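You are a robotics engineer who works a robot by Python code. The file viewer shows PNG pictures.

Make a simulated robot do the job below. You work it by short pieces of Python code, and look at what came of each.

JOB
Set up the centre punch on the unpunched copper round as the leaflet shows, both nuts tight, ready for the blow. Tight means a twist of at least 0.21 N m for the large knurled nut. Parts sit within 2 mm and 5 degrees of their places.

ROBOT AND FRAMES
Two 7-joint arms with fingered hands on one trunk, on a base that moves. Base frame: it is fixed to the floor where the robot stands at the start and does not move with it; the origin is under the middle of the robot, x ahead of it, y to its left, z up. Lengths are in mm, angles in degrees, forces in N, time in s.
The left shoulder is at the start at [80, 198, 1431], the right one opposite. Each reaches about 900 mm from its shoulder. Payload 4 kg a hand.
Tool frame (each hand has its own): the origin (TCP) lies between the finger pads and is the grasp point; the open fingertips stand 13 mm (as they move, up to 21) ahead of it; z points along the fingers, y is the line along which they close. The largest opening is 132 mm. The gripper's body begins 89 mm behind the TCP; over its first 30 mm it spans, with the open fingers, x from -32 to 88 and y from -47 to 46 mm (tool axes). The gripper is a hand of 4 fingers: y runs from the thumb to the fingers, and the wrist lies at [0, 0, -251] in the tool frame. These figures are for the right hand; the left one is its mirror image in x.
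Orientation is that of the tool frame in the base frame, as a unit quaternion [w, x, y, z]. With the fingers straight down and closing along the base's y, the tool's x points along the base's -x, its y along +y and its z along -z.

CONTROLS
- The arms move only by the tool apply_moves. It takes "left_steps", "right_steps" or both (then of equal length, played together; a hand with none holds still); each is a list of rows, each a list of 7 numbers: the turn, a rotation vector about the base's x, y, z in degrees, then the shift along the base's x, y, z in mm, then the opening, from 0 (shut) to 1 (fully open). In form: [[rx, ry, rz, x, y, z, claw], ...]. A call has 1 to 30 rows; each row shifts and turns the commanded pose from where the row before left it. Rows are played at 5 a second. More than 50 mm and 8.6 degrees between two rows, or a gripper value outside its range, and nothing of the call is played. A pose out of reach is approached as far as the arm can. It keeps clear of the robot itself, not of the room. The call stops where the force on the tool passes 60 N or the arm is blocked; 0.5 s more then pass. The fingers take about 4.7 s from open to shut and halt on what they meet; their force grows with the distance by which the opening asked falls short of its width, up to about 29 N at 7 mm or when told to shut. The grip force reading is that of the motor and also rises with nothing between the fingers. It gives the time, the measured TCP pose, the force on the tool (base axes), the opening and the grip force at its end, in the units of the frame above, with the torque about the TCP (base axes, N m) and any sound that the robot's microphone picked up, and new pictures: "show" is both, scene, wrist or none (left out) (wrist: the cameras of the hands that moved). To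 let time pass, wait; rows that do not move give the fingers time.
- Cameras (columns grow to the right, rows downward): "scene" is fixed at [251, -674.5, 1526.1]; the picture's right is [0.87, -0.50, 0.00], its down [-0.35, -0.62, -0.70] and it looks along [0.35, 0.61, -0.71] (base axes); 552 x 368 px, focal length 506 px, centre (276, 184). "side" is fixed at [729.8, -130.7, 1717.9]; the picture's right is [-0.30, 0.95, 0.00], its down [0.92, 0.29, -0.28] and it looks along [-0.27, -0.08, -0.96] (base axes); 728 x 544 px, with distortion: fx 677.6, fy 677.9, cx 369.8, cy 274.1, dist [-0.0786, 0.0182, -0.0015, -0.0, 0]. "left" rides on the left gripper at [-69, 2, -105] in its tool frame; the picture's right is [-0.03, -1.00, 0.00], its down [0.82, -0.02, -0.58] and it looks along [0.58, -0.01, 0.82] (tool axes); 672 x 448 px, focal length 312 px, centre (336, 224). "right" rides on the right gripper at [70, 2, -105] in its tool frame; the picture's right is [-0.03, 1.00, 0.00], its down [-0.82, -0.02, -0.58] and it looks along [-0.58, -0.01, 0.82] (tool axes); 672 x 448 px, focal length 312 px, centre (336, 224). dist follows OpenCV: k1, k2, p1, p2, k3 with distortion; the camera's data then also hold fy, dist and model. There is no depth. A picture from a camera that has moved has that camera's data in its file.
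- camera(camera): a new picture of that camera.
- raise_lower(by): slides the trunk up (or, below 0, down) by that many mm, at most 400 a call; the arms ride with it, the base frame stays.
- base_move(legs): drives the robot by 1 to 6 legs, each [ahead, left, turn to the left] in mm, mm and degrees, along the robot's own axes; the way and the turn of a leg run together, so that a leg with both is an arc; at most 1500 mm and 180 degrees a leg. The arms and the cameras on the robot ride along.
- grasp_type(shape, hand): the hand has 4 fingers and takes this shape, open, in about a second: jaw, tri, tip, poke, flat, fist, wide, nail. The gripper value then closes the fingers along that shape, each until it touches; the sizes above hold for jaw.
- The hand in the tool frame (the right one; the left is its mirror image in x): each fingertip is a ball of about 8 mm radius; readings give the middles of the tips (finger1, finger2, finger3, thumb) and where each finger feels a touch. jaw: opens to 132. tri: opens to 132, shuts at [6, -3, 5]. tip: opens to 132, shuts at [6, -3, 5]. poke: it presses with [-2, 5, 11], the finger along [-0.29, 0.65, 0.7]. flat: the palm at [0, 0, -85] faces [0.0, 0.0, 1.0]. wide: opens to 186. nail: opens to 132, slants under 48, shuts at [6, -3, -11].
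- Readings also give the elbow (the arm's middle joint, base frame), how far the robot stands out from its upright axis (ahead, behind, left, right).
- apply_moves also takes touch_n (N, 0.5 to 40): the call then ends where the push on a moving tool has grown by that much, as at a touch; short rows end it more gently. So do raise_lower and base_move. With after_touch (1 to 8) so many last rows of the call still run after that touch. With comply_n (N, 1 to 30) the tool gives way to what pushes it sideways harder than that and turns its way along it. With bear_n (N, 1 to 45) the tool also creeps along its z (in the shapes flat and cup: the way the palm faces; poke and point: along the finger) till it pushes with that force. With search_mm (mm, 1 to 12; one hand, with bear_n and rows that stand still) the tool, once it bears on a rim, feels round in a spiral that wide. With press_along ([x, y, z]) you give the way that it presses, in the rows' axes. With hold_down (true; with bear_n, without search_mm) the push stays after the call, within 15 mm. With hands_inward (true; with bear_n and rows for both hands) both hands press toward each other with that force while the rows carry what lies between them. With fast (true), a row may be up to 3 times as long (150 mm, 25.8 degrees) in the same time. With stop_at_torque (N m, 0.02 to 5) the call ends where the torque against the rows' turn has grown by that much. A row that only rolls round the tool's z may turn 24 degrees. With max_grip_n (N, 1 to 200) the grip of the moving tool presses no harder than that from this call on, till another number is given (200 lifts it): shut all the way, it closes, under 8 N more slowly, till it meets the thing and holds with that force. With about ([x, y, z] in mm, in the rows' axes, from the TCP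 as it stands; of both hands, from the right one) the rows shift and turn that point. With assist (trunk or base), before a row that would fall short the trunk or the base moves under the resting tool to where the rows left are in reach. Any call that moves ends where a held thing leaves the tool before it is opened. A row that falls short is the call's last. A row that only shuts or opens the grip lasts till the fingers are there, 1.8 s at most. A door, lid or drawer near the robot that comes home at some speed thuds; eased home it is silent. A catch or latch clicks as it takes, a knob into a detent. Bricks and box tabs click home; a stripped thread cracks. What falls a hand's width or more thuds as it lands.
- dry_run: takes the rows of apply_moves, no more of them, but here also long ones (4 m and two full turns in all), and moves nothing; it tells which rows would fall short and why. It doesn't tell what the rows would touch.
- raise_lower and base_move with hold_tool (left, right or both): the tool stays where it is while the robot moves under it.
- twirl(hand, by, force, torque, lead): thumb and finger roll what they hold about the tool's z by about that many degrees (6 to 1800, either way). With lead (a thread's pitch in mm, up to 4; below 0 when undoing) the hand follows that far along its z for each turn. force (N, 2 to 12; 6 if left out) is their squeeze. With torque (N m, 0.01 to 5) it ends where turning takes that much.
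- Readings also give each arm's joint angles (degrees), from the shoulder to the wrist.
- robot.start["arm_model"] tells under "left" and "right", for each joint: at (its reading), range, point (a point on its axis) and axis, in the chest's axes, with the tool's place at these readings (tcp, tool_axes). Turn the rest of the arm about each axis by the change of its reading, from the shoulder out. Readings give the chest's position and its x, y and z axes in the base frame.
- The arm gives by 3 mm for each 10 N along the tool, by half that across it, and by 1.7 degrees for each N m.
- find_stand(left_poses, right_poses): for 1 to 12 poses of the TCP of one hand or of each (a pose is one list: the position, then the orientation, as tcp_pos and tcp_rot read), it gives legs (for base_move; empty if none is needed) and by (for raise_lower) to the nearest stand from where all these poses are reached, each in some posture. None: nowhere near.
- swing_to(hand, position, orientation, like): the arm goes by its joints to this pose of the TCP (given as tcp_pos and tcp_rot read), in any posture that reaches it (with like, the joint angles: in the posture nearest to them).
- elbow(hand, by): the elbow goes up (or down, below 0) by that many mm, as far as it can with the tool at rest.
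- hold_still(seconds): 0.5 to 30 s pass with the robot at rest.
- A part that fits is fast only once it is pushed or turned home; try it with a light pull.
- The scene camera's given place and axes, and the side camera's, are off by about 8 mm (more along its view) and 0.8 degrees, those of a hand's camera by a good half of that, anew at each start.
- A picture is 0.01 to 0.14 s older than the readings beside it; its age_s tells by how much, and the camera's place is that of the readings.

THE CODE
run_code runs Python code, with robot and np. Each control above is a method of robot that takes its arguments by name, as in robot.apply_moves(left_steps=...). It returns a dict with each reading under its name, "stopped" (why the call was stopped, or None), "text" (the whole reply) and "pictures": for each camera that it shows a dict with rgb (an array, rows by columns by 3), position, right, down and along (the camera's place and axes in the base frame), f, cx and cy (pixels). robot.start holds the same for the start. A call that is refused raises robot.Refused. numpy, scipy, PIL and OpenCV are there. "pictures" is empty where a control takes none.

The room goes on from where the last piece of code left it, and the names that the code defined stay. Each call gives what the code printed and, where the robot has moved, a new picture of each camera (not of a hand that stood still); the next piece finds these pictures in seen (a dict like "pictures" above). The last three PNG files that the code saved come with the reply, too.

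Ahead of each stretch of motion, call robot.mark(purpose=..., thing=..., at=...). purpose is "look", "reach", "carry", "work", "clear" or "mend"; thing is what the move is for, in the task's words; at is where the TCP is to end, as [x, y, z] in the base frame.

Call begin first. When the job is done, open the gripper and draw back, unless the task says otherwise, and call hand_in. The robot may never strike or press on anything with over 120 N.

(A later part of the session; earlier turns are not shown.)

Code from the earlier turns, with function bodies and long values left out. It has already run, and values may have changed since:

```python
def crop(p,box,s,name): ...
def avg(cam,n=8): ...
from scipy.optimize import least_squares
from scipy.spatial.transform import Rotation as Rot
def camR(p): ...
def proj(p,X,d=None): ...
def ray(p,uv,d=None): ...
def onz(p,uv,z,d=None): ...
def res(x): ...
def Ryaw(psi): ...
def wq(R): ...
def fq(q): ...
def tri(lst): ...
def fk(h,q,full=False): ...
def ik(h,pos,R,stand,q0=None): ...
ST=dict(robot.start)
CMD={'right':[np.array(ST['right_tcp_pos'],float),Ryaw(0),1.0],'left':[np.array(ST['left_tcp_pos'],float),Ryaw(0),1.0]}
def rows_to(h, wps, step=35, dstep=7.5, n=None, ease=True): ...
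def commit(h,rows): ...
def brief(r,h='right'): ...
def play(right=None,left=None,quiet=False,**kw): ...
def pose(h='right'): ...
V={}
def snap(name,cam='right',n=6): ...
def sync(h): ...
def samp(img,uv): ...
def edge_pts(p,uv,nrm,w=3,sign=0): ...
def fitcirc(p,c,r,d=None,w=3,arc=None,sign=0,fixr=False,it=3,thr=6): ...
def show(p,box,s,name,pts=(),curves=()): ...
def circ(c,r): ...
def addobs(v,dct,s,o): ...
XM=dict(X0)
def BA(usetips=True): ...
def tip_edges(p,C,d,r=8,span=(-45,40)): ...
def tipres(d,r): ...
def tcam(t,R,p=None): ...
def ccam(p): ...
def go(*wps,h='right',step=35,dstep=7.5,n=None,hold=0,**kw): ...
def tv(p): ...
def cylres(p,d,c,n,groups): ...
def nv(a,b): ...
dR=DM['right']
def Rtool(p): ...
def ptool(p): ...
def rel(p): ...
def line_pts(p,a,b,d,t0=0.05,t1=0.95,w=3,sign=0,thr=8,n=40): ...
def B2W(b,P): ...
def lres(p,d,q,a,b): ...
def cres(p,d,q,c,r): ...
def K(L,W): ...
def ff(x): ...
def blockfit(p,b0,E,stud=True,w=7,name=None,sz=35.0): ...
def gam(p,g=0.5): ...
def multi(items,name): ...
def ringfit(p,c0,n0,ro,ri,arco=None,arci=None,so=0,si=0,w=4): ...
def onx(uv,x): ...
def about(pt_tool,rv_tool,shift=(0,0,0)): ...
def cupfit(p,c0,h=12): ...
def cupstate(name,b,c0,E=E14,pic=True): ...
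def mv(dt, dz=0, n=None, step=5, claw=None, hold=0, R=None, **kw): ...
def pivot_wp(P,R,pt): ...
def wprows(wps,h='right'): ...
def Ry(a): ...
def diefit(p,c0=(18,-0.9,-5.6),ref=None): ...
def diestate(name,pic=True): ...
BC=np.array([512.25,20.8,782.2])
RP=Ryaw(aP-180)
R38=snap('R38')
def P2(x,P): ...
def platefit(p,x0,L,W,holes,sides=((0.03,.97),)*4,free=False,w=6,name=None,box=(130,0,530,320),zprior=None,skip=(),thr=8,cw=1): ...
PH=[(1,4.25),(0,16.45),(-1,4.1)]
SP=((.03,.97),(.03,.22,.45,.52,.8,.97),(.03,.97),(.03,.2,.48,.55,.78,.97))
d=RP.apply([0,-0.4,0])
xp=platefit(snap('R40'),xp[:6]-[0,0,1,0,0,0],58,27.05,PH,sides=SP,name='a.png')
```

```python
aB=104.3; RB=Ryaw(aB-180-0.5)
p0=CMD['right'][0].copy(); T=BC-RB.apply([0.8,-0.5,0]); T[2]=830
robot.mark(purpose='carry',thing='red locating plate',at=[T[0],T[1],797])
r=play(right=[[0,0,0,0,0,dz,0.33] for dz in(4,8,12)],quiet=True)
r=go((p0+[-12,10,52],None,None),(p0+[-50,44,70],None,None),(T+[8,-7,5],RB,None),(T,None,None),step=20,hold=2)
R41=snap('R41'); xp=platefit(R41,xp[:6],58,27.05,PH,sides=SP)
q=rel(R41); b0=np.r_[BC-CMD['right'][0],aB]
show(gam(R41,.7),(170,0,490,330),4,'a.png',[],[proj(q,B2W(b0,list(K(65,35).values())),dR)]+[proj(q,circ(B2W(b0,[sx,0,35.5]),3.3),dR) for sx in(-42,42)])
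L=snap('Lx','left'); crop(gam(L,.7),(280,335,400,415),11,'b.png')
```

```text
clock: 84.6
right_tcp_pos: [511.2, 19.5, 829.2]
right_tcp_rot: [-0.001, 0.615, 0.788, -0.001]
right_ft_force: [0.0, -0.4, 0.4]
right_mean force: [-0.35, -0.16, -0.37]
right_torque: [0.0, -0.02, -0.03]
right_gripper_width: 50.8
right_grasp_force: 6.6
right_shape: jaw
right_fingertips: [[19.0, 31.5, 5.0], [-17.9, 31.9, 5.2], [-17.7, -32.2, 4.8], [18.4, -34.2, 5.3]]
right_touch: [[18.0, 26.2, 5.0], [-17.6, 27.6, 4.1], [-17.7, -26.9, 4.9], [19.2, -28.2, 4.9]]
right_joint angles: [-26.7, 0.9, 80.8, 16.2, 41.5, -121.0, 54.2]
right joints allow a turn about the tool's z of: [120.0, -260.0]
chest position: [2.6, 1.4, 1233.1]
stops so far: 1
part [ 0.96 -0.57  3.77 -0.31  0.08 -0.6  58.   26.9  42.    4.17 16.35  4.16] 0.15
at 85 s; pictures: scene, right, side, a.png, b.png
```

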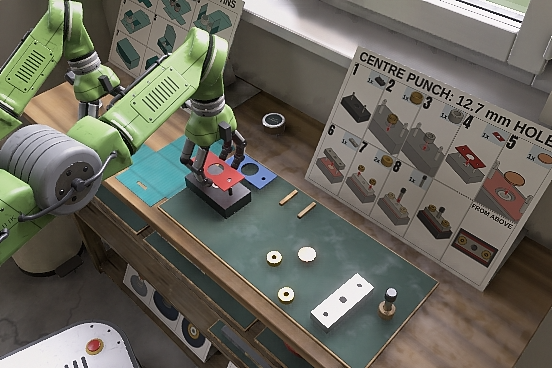

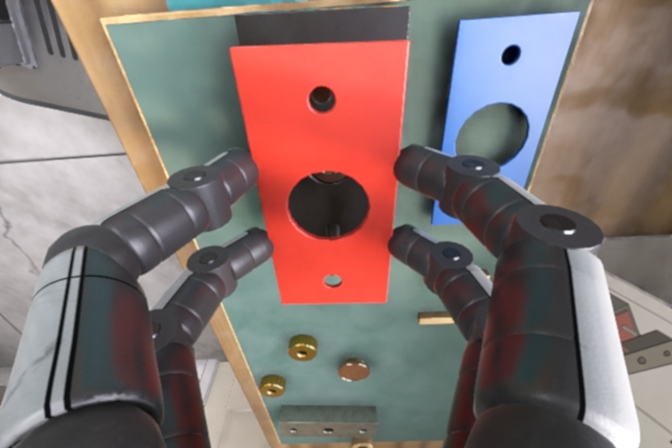

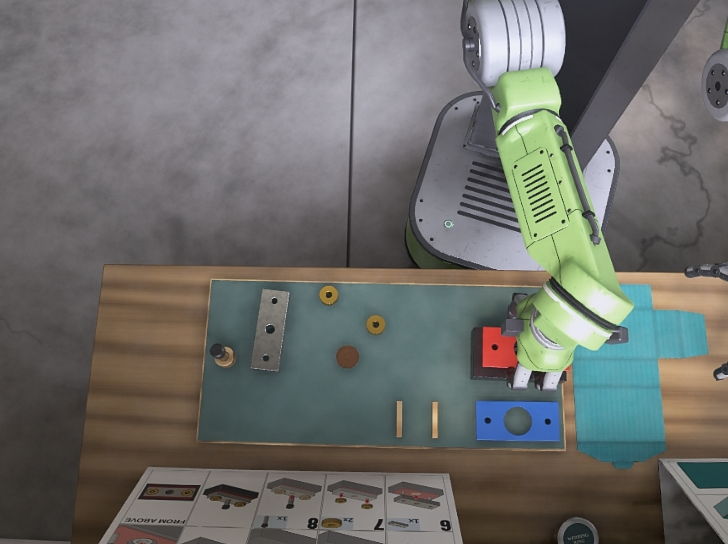

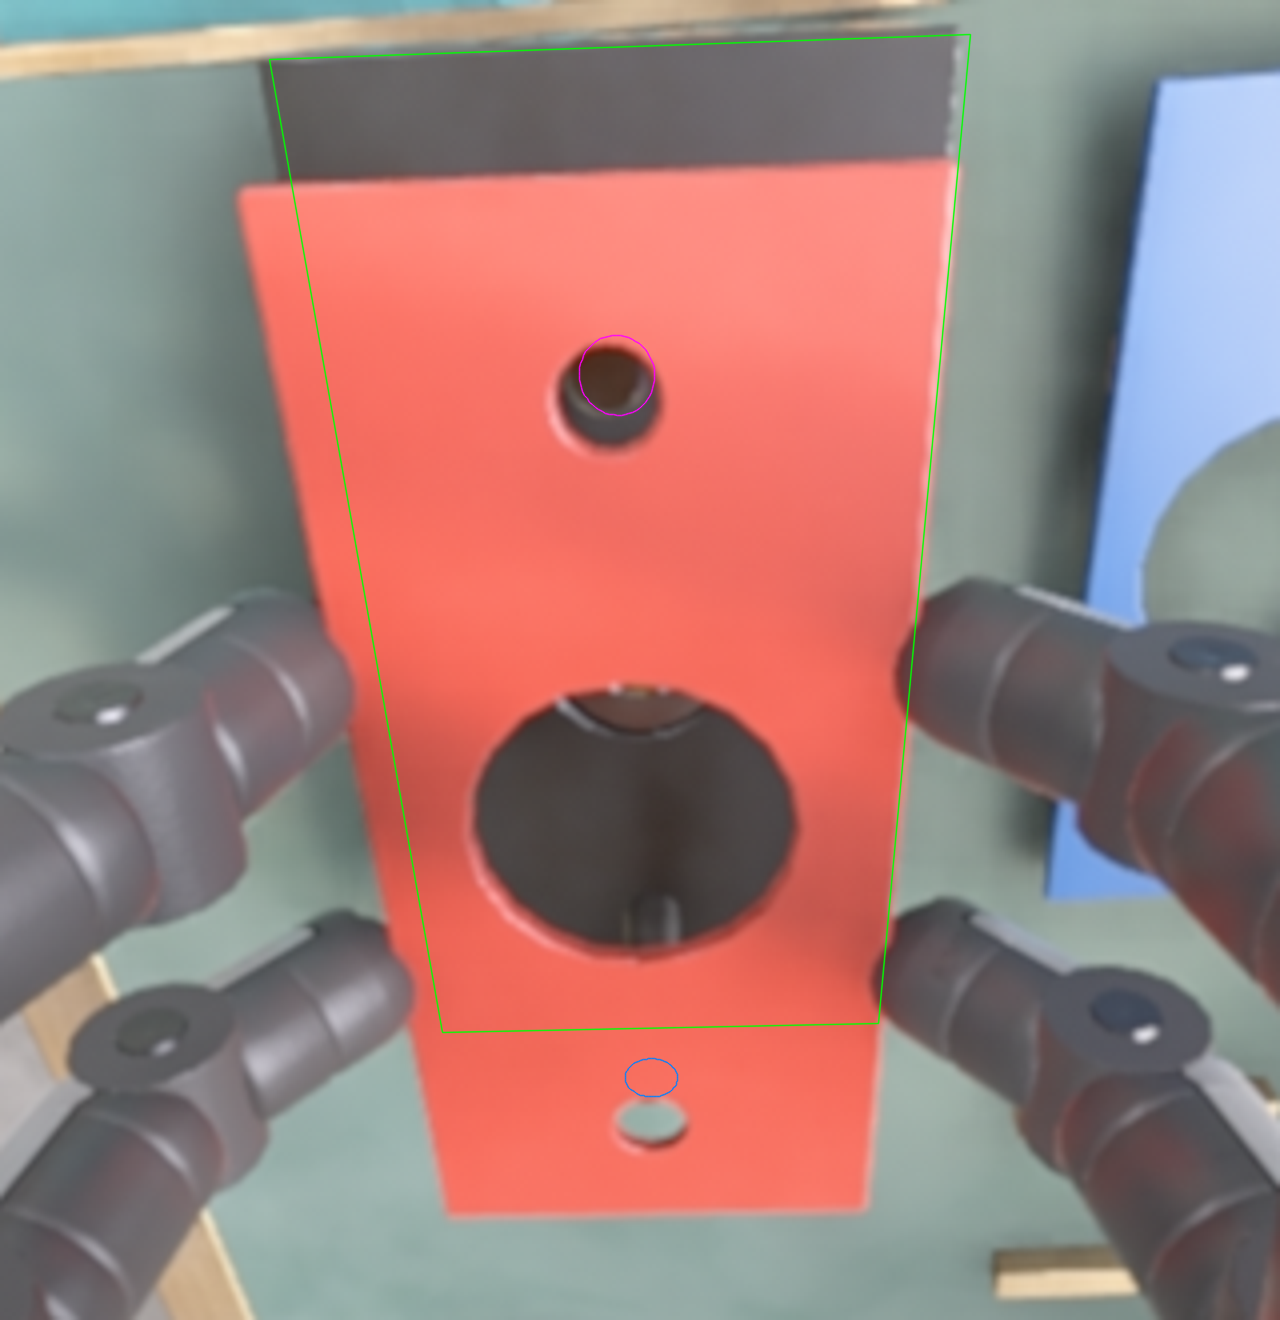

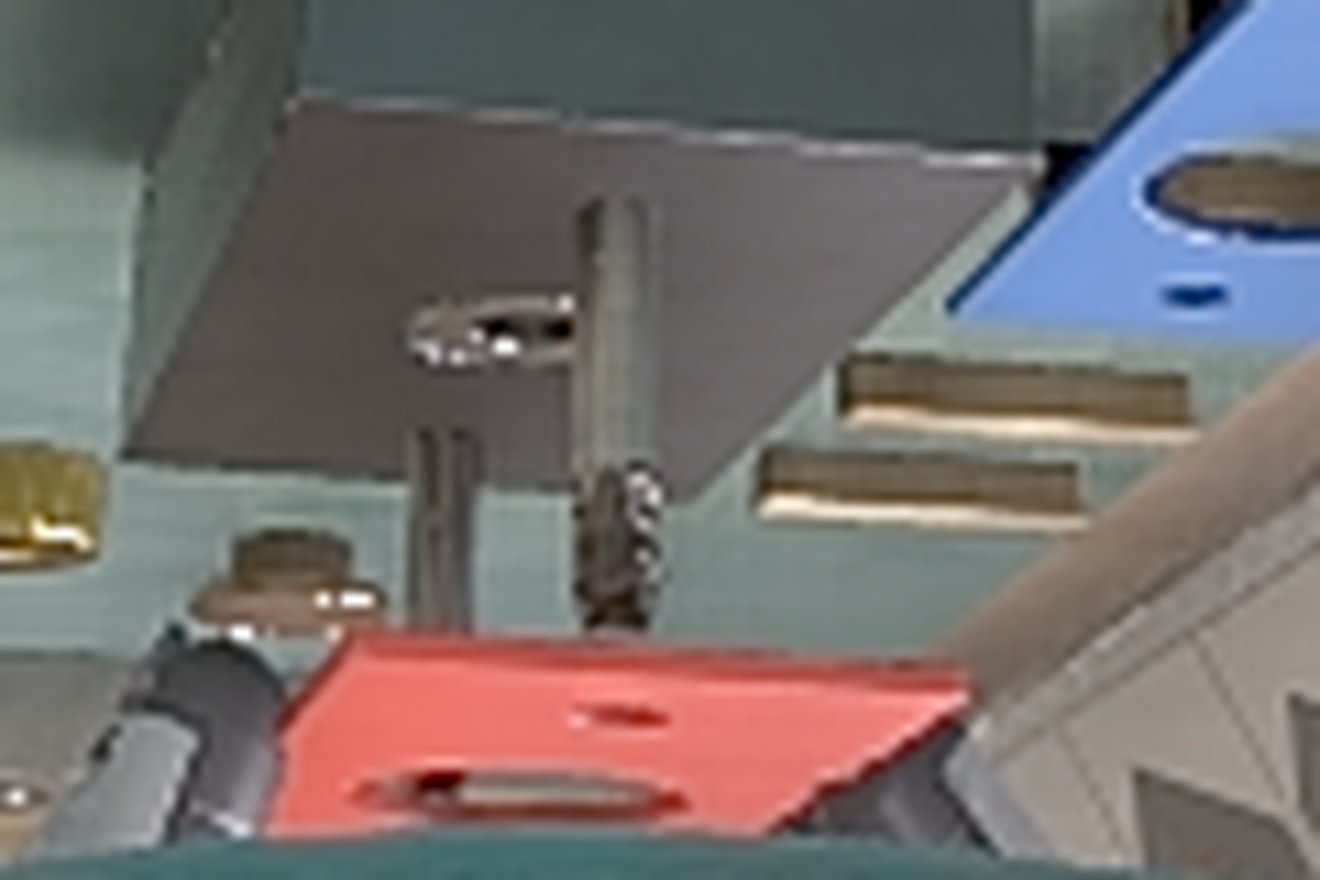

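```python
b1=b0+np.r_[RB.apply([0.4,-0.9,0]),0]
def studlines(q,b,zs=(0,10,20,35.5)): return [proj(q,circ(B2W(b,[sx,0,z]),3.9 if z<35 else 3.2),dR) for sx in(-42,42) for z in zs]
show(gam(R41,.5),(290,160,370,250),12,'a.png',[],[proj(q,circ(B2W(b1,[0,0,0]),13),dR)]+studlines(q,b1,(0,5)))
show(gam(R41,.5),(225,0,420,120),8,'b.png',[],[proj(q,B2W(b1,list(K(65,35).values())),dR)]+studlines(q,b1,(35.5,)))
for k in('u2','u3','nutA','nutB'):
    f=fitcirc(q,XM[k]-ptool(R41),dict(u2=19.6,u3=4.3,nutA=4,nutB=4)[k],dR,w=5); print(k,f['c']+ptool(R41),XM[k],f['r'],f['rms'])
for sx in(42,-42): print(RB.inv().apply(Rtool(R41).apply(P2(xp,[sx,0,0]))-B2W(b1,[sx,0,35.5])))
```

```text
u2 [597.22  44.97 761.92] [599.02  44.5  761.92] 19.663537103250718 0.08981531296775103
u3 [585.5   85.02 762.12] [587.26  84.95 762.12] 4.289479704252848 0.03241210919785775
nutA [ 509.06 -258.65  761.95] [ 506.62 -264.28  761.95] 8.131102533364036 0.5423581195143079
nutB [ 526.84 -183.81  762.51] [ 527.55 -185.66  762.51] 3.179946247855507 0.1995591802652894
[-0.23  0.59 -8.65]
[-0.23  1.05 -8.42]
at 85 s; pictures: a.png, b.png
```

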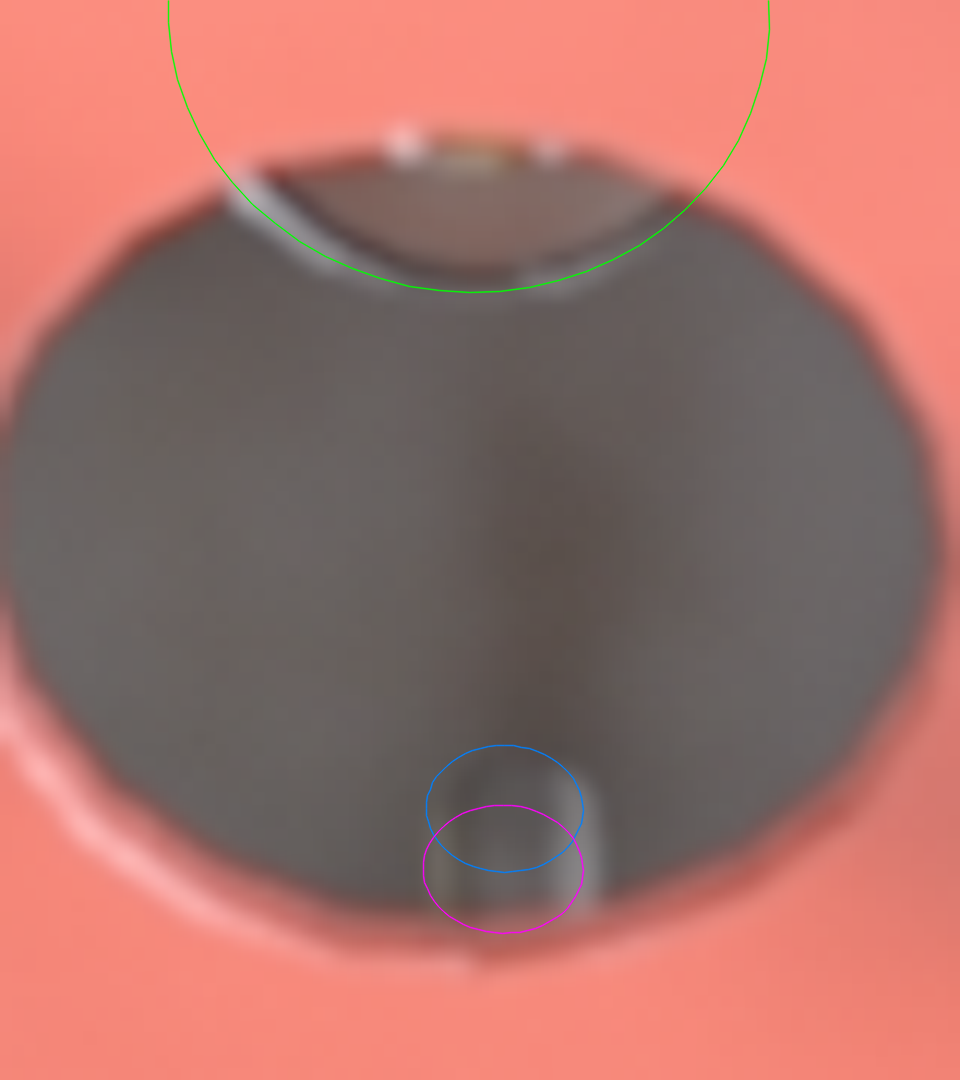

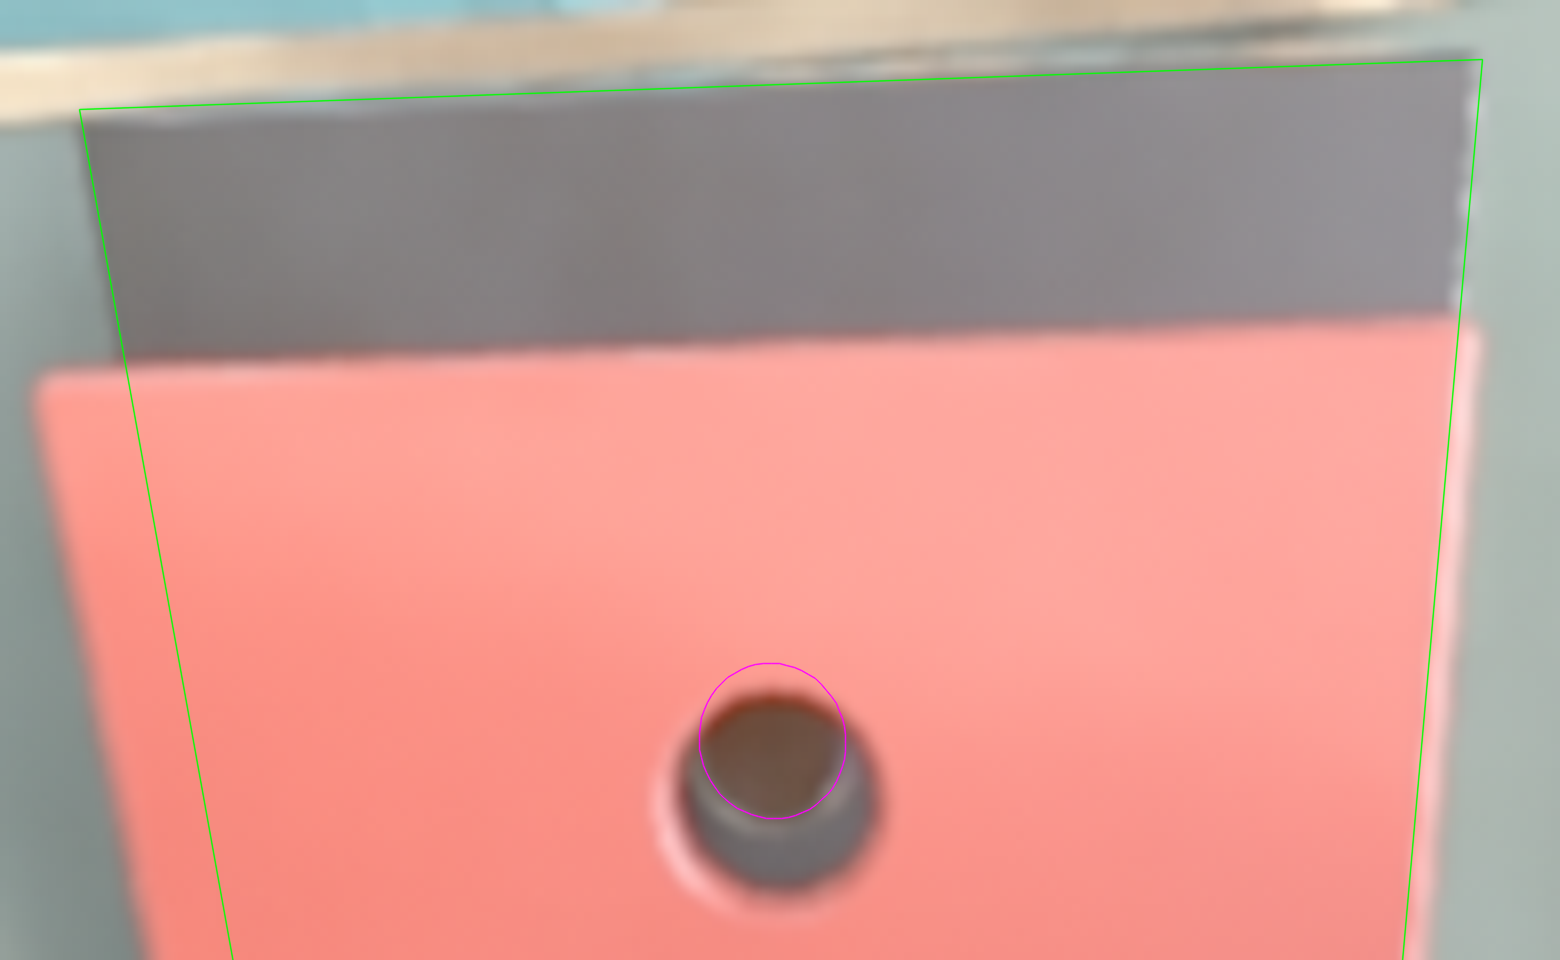

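```python
p0=CMD['right'][0].copy(); c=RB.apply([0.15,-0.45,0])
r=play(right=wprows([(p0+c*a+[0,0,z],None,None) for a,z in[(0.6,-2.5),(1,-4.7),(1,-6.0),(1,-6.9),(1,-7.7),(1,-8.5),(1,-9.2)]]),touch_n=3)
R42=snap('R42'); xp=platefit(R42,xp[:6],58,27.05,PH,sides=SP)
L=snap('Lx','left'); multi([(gam(R42,.6),(300,78,345,123),10),(gam(R42,.6),(310,258,355,303),10),(gam(L,.7),(300,365,380,410),9)],'a.png')
```

```text
clock: 86.5
right_tcp_pos: [511.7, 19.7, 820.1]
right_tcp_rot: [-0.002, 0.615, 0.788, 0.0]
right_ft_force: [0.5, -0.8, -0.8]
right_torque: [0.0, 0.0, 0.01]
right_gripper_width: 50.8
right_grasp_force: 6.9
right_shape: jaw
right_fingertips: [[19.0, 31.5, 5.0], [-17.9, 31.9, 5.2], [-17.7, -32.2, 4.8], [18.4, -34.2, 5.3]]
right_touch: [[18.0, 26.1, 5.3], [-17.2, 27.2, 5.2], [-18.2, -27.1, 5.1], [19.5, -28.4, 5.0]]
right_joint angles: [-26.7, 0.8, 79.6, 16.6, 40.8, -119.6, 53.4]
right joints allow a turn about the tool's z of: [120.0, -260.0]
chest position: [2.5, 1.5, 1233.1]
stops so far: 1
part [ 0.96 -0.59  3.5  -0.51  0.12 -0.61 58.   26.84 42.    4.39 16.31  4.34] 0.14
at 87 s; pictures: scene, right, side, a.png
```

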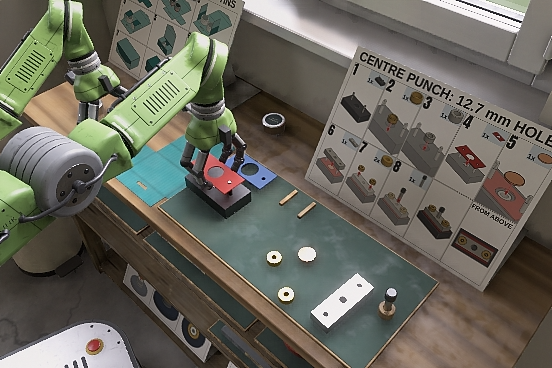

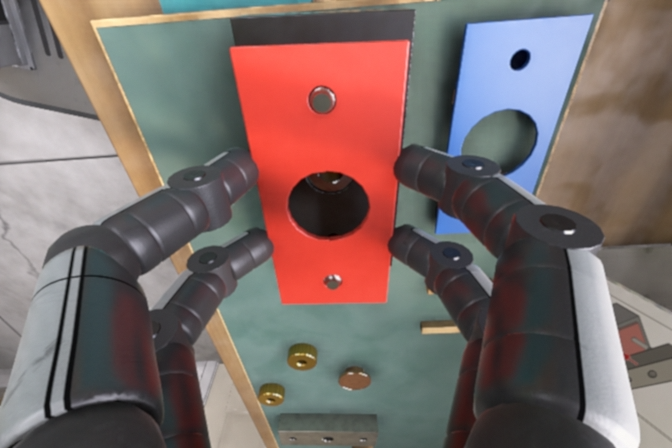

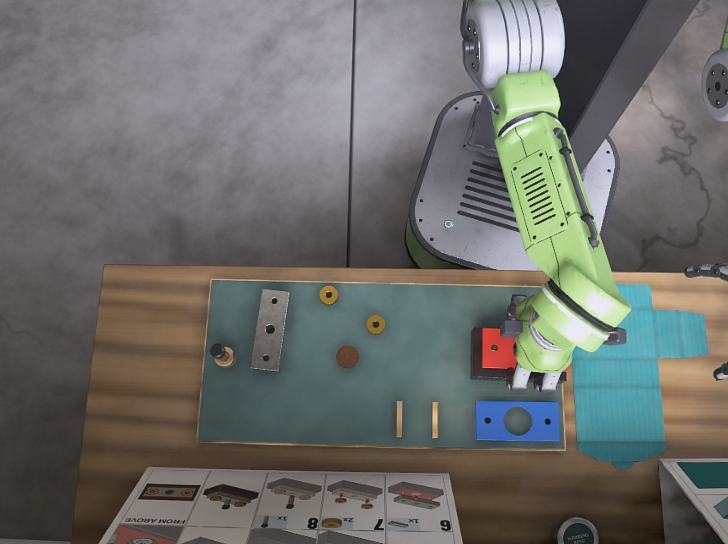

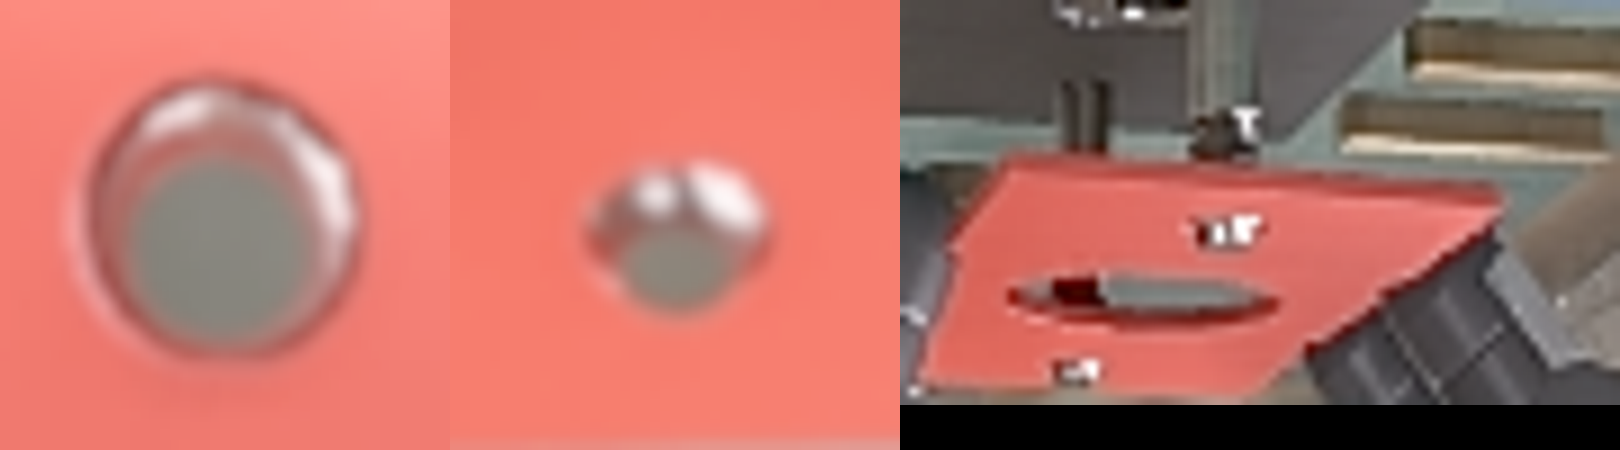

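```python
d,r=mv([0,0],-22.6,step=5,touch_n=5)
if not r['stopped']:
    p0=CMD['right'][0].copy()
    robot.mark(purpose='clear',thing='red locating plate',at=(p0+[0,0,45]).tolist())
    r=play(right=[[0,0,0,0,0,0,0.42],[0,0,0,0,0,1,0.48]],quiet=True)
    R43=snap('R43'); L=snap('Lx','left'); multi([(gam(R43,.7),(200,10,450,310),3),(gam(L,.7),(285,335,385,405),8)],'a.png')
    xp=platefit(R43,xp[:6]+[0,0,10,0,0,0],58,27.05,[(0,16.45)],sides=SP,w=8)
    b=blockfit(R43,np.r_[BC-CMD['right'][0],103.9],[('k1','k2',0.7,0.97),('k2','k3',0.03,0.97),('k3','k4',0.03,0.3),('k4','k1',0.03,0.35),('k4','k1',0.65,0.97)]); print(Rtool(R43).inv().apply(b[:3]))
```

```text
clock: 88.2
right_tcp_pos: [512.2, 20.9, 798.4]
right_tcp_rot: [-0.002, 0.615, 0.788, 0.0]
right_ft_force: [-0.1, 0.4, 0.8]
right_torque: [0.02, 0.03, -0.03]
right_gripper_width: 50.8
right_grasp_force: 6.6
right_shape: jaw
right_fingertips: [[19.0, 31.5, 5.0], [-17.9, 31.9, 5.2], [-17.7, -32.2, 4.8], [18.4, -34.2, 5.3]]
right_touch: [[18.4, 26.1, 5.1], [-17.8, 26.0, 4.8], [-17.4, -28.4, 5.0], [18.6, -27.1, 4.6]]
right_joint angles: [-26.7, 1.0, 76.3, 17.4, 38.8, -116.1, 51.4]
right joints allow a turn about the tool's z of: [120.0, -240.0]
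chest position: [2.5, 1.5, 1233.1]
stops so far: 1
part [ 0.31 -0.66 13.92 -0.01 -0.34 -0.65 58.   27.05 42.   16.37] 0.08
block [ -0.99   0.02 -17.07 104.78] 0.12600999505006538 [40, 40, 40, 40, 40] abs [510.7   19.33 782.54] cmd [511.46  20.2  782.13]
[ 0.22 -0.94 17.07]
at 89 s; pictures: scene, right, side, a.png
```

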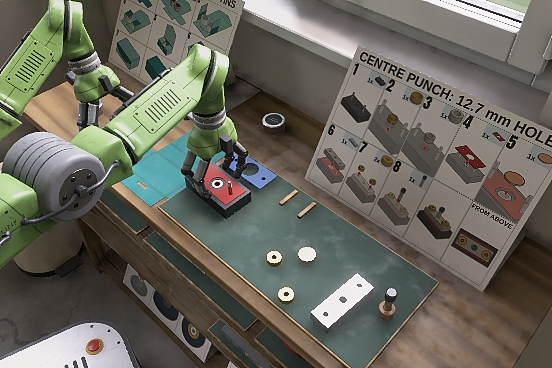

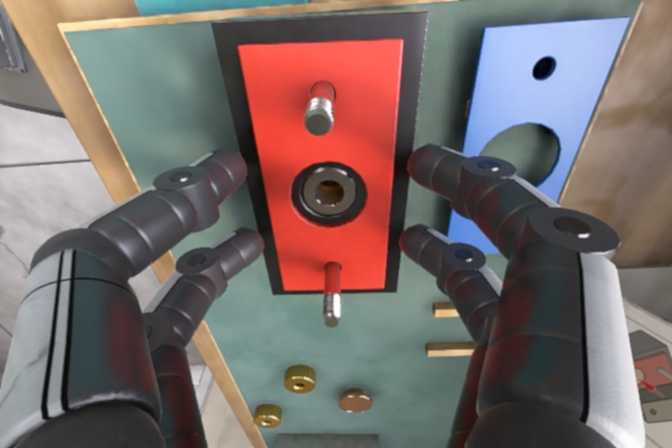

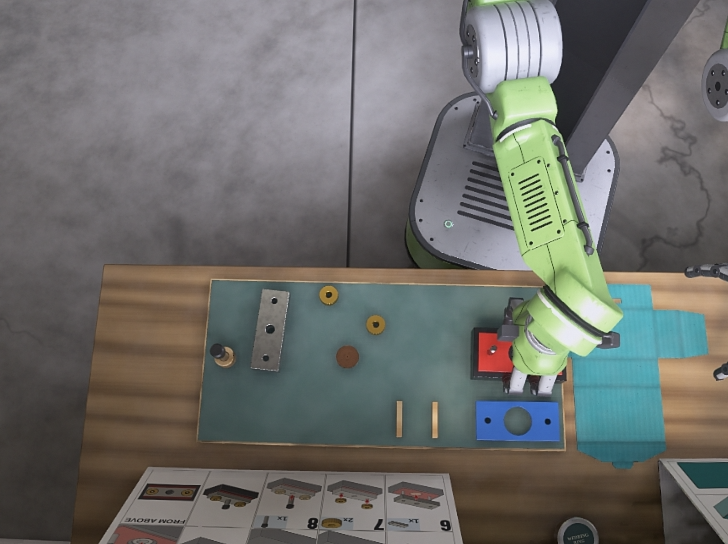

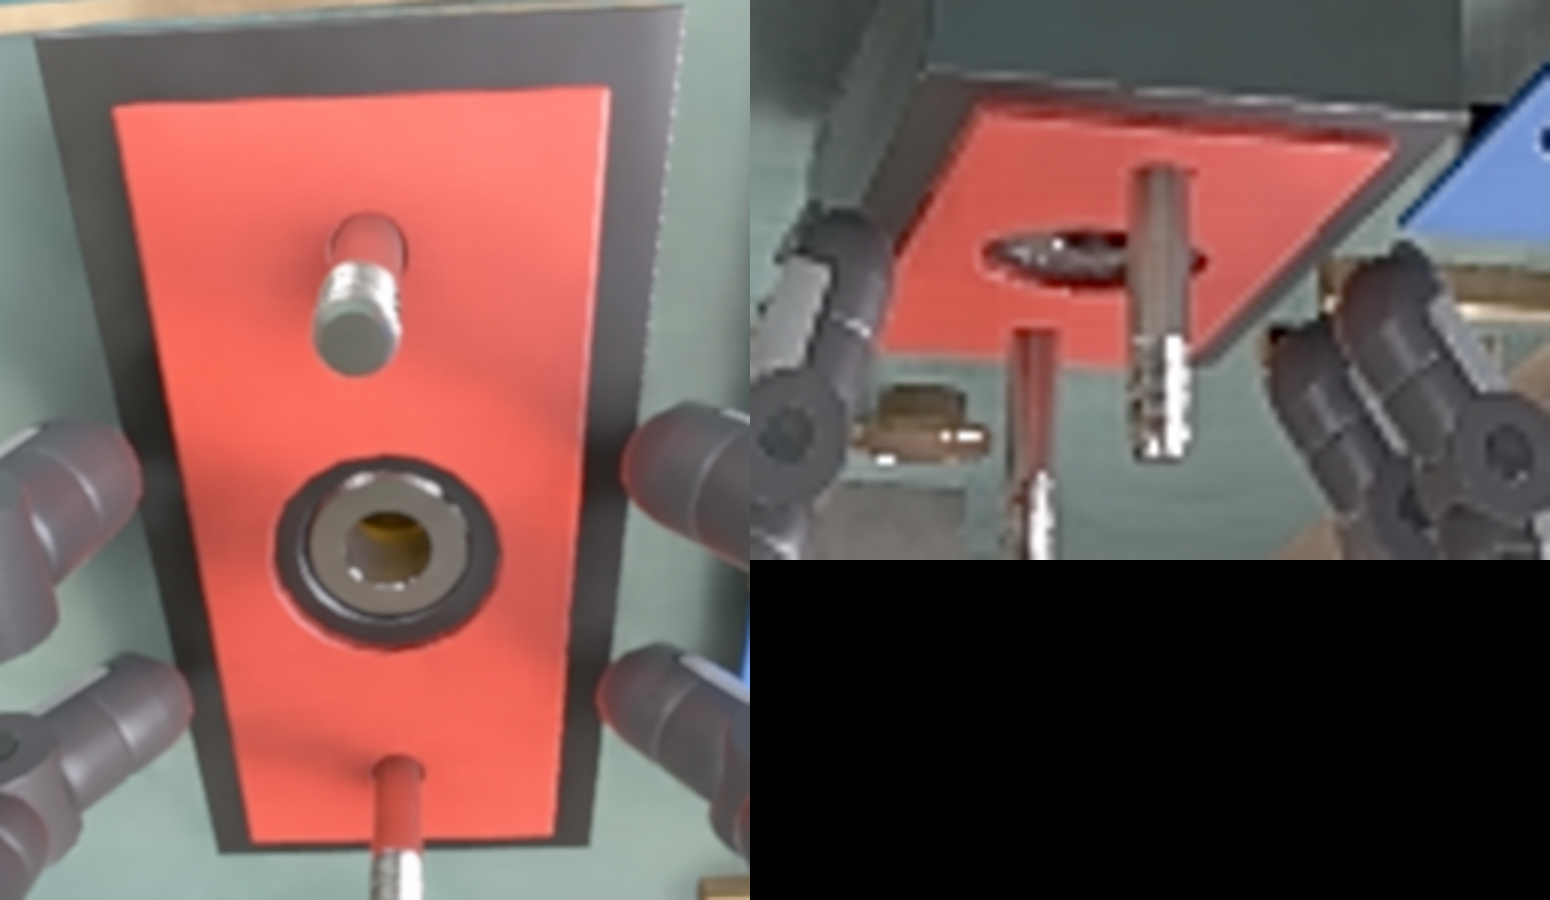

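```python
r=go((CMD['right'][0]+[0,0,39],None,0.6),step=16,quiet=True)
U=Ryaw(-11.2); copC=XM['cop']+[0.3,0.6,-0.5]; T=copC-U.apply([18,0,-4.5])
robot.mark(purpose='reach',thing='unpunched copper round',at=T.tolist())
r=robot.grasp_type(shape='nail',hand='right'); CMD['right'][2]=0.31
p0=CMD['right'][0].copy()
r=go((p0+0.35*(T-p0)*[1,1,0]+[0,0,4],Ryaw(-52),0.31),(T+[-8,20,48],Ryaw(-15),0.31),(T+[0,0,16],U,0.31),step=24,dstep=6.5,hold=2,max_grip_n=200)
R44=snap('R44'); q=rel(R44); c0=XM['cop']-ptool(R44)
show(gam(R44,.8),(230,80,430,240),7,'b.png',[],[proj(q,circ(c0,16),dR)])
```

```text
clock: 94.8
right_tcp_pos: [602.3, -214.2, 771.3]
right_tcp_rot: [-0.002, 0.096, 0.995, -0.001]
right_ft_force: [0.7, 0.9, -0.6]
right_mean force: [0.29, -0.08, 0.07]
right_torque: [0.01, 0.03, -0.01]
right_gripper_width: 38.7
right_grasp_force: 0.2
right_shape: nail
right_fingertips: [[17.3, 28.2, -11.4], [-17.8, 27.8, -11.0], [-18.1, -27.6, -11.1], [18.2, -27.9, -9.5]]
right_joint angles: [1.9, 15.6, 51.8, 26.5, 38.2, -115.2, -42.5]
right joints allow a turn about the tool's z of: [220.0, -140.0]
chest position: [2.4, 1.5, 1232.4]
stops so far: 1
at 95 s; pictures: scene, right, side, b.png
```

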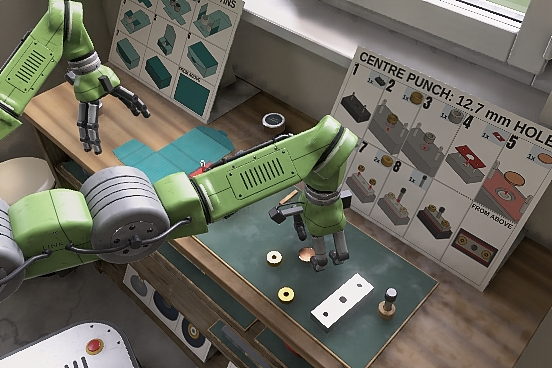

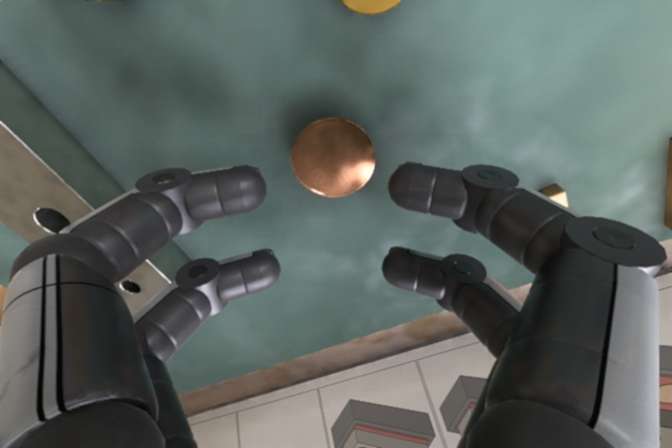

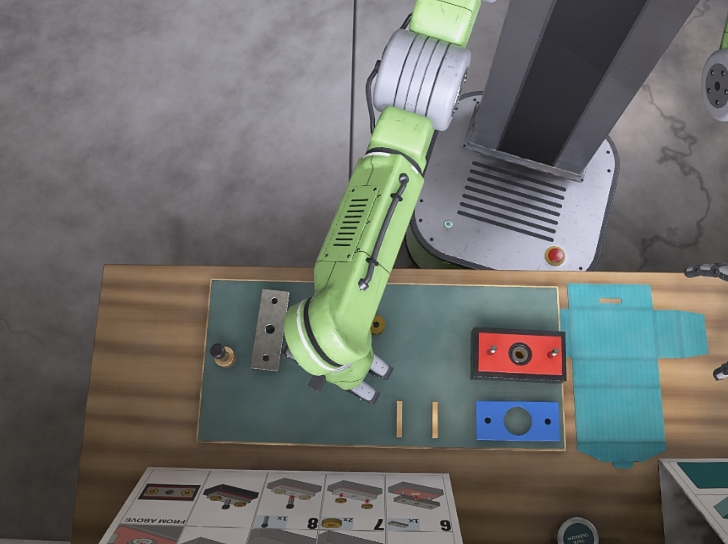

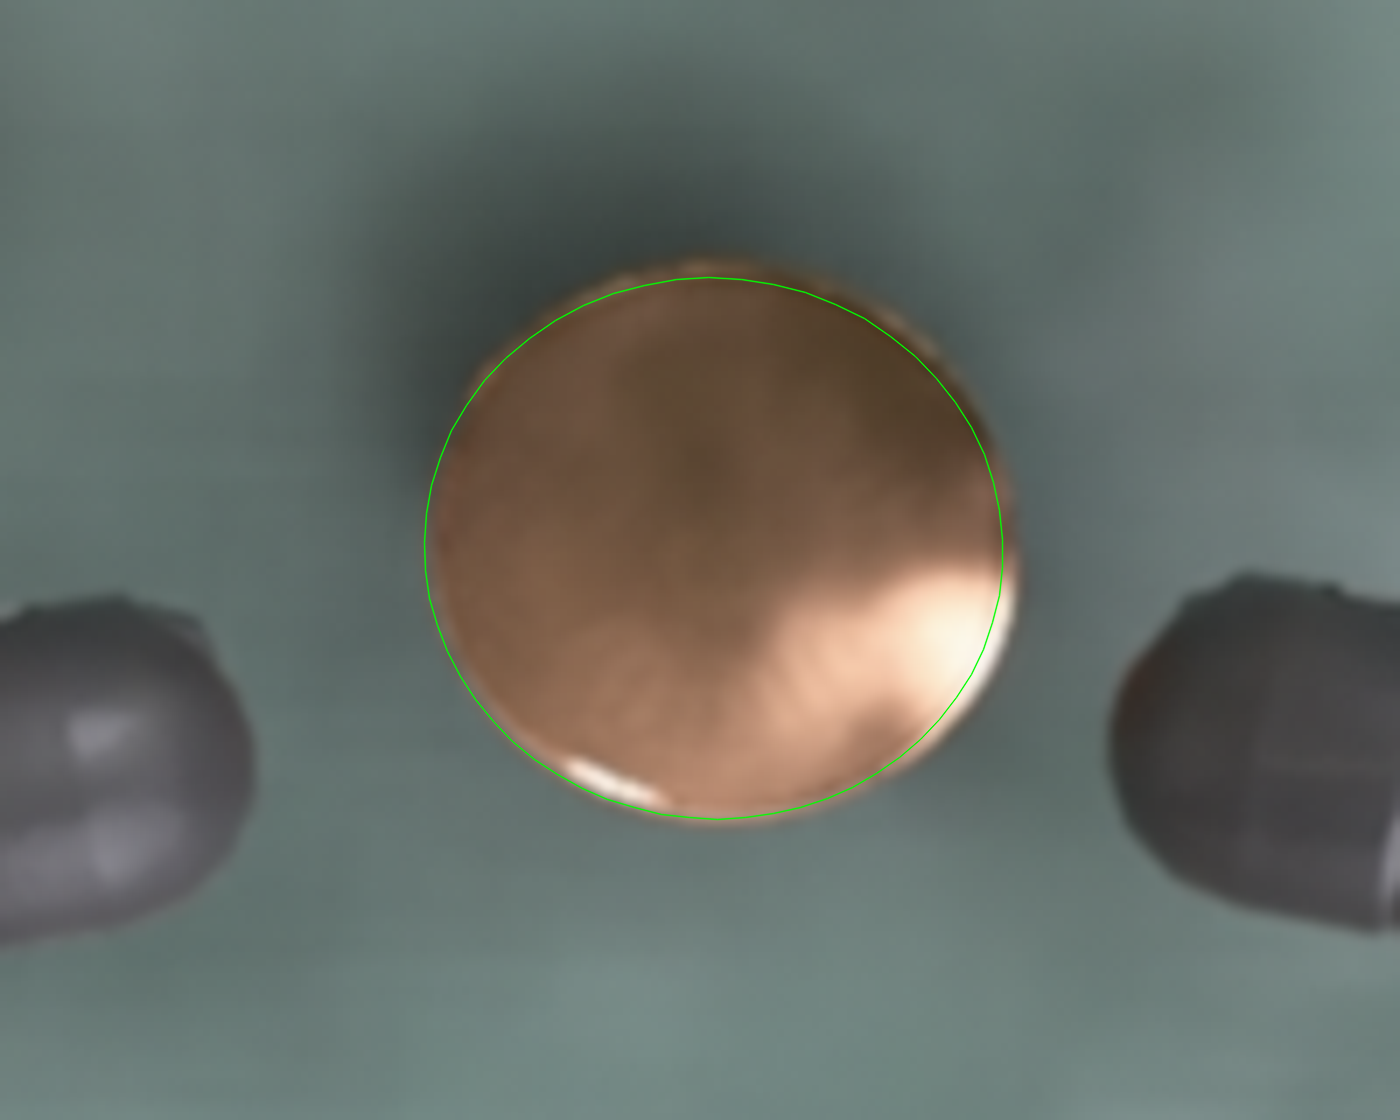

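```python
from scipy.spatial import ConvexHull
def full(p): return tcam(ptool(p),Rtool(p),p)
def support(q,c,r,t,dirs):
    uv=np.vstack([proj(q,circ(c-[0,0,0.3],r),dR),proj(q,circ(c-[0,0,t-0.3],r),dR)]); return uv
def sil(q,c,r,t,n=72):
    uv=support(q,c,r,t,None); h=uv[ConvexHull(uv).vertices]; h=np.vstack([h,h[:1]]); s=np.r_[0,np.cumsum(np.linalg.norm(np.diff(h,axis=0),axis=1))]; ss=np.linspace(0,s[-1],n,endpoint=False)
    P=np.c_[np.interp(ss,s,h[:,0]),np.interp(ss,s,h[:,1])]; tt=np.roll(P,-1,0)-np.roll(P,1,0); nn=np.c_[tt[:,1],-tt[:,0]]; return P,nn/np.linalg.norm(nn,axis=1,keepdims=True)
def silres(q,c,r,t,pts):
    eq=ConvexHull(support(q,c,r,t,None)).equations; return (pts@eq[:,:2].T+eq[:,2]).max(1)
def silpts(q,c,r,t,w=3):
    P,nn=sil(q,c,r,t); e,m=edge_pts(q,P,nn,w); return e[(m>10)&(P[:,1]>4)]
vs=['R44','R43','R42','R41','R27','R28','R30','R3']; x=np.r_[XM['cop']+[0,0.6,0],16,2.5]; dv_=np.zeros((len(vs),3))
for it in range(3):
    PT=[silpts(full(V[v]),x[:3]+dv_[i],x[3],x[4],3.5 if it==0 else 2) for i,v in enumerate(vs)]
    s=least_squares(lambda y:np.concatenate([silres(full(V[v]),y[:3]+y[5+3*i:8+3*i],y[3],y[4],PT[i])/0.5 for i,v in enumerate(vs)]+[y[5:]/0.5]),np.r_[x,dv_.ravel()],loss='soft_l1',diff_step=None); x=s.x[:5]; dv_=s.x[5:].reshape(-1,3)
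print(x,dv_); copX=x.copy(); print('tool',Rtool(R44).inv().apply(x[:3]+dv_[0]-ptool(R44)),ptool(R44),CMD['right'][0])
show(gam(R43,.7),(330,380,380,420),24,'a.png',[PT[1]],[sil(full(R43),x[:3]+dv_[1],x[3],x[4])[0]])
```

```text
[ 584.54 -209.37  760.96   16.29    0.92] [[ 0.02  0.34  0.87]
 [-0.42 -0.24  0.6 ]
 [ 0.23  0.12 -0.17]
 [-0.5  -0.1  -0.24]
 [ 0.13 -0.24  0.  ]
 [ 0.45  0.18 -0.21]
 [ 0.65  0.66 -0.05]
 [-0.72 -0.89 -0.23]]
tool [18.7   1.74  9.56] [ 602.62 -214.31  771.34] [ 602.6  -212.43  772.42]
at 95 s; pictures: a.png
```

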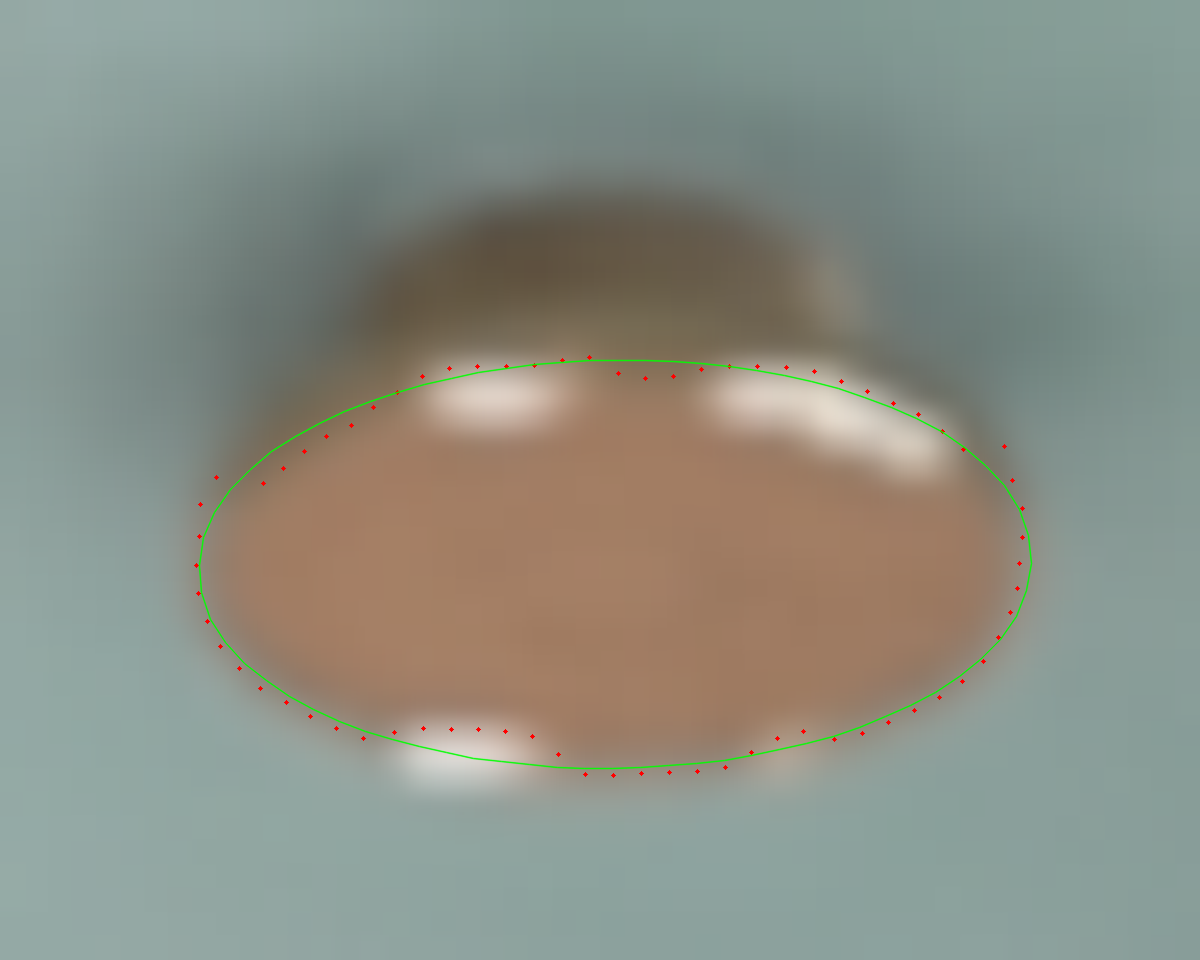

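```python
def copfit(p,c0,r=16.04,t=2.6,tilt=False,mask=None,w=5,name=None):
    q=tv(p); c=np.array(c0,float)
    for it in range(3):
        pts=silpts(q,c,r,-t+0.6,w if it==0 else 2)
        if mask is not None: pts=pts[mask(pts)]
        s=least_squares(lambda y:silres(q,y,r,-t+0.6,pts),c,loss='soft_l1',f_scale=.3); c=s.x
    top=c-[0,0,0.6]; print('round top',top,round(np.median(abs(s.fun)),2))
    if name: show(gam(p,.7),(250,110,410,240),8,name,[pts],[sil(q,c,r,-t+0.6)[0]])
    return top
copfit(R44,[18.6,1.7,10.3])
T=np.array([584.5,-209.1,761.7])-U.apply([18,-0.5,-4.6]); 
r=go((T,None,0.3),step=5,hold=1,quiet=True)
R45=snap('R45'); ct=copfit(R45,[18,0,-4],name='a.png'); print(ptool(R45),CMD['right'][0],ST['right_fingertips'])
```

```text
round top [18.79  1.77  8.67] 0.28
round top [17.46  1.06 -5.29] 0.4
[ 601.32 -213.29  756.46] [ 602.25 -212.11  757.1 ] [[17.3, 28.2, -11.4], [-17.8, 27.8, -11.0], [-18.1, -27.6, -11.1], [18.2, -27.9, -9.5]]
at 96 s; pictures: scene, right, side, a.png
```

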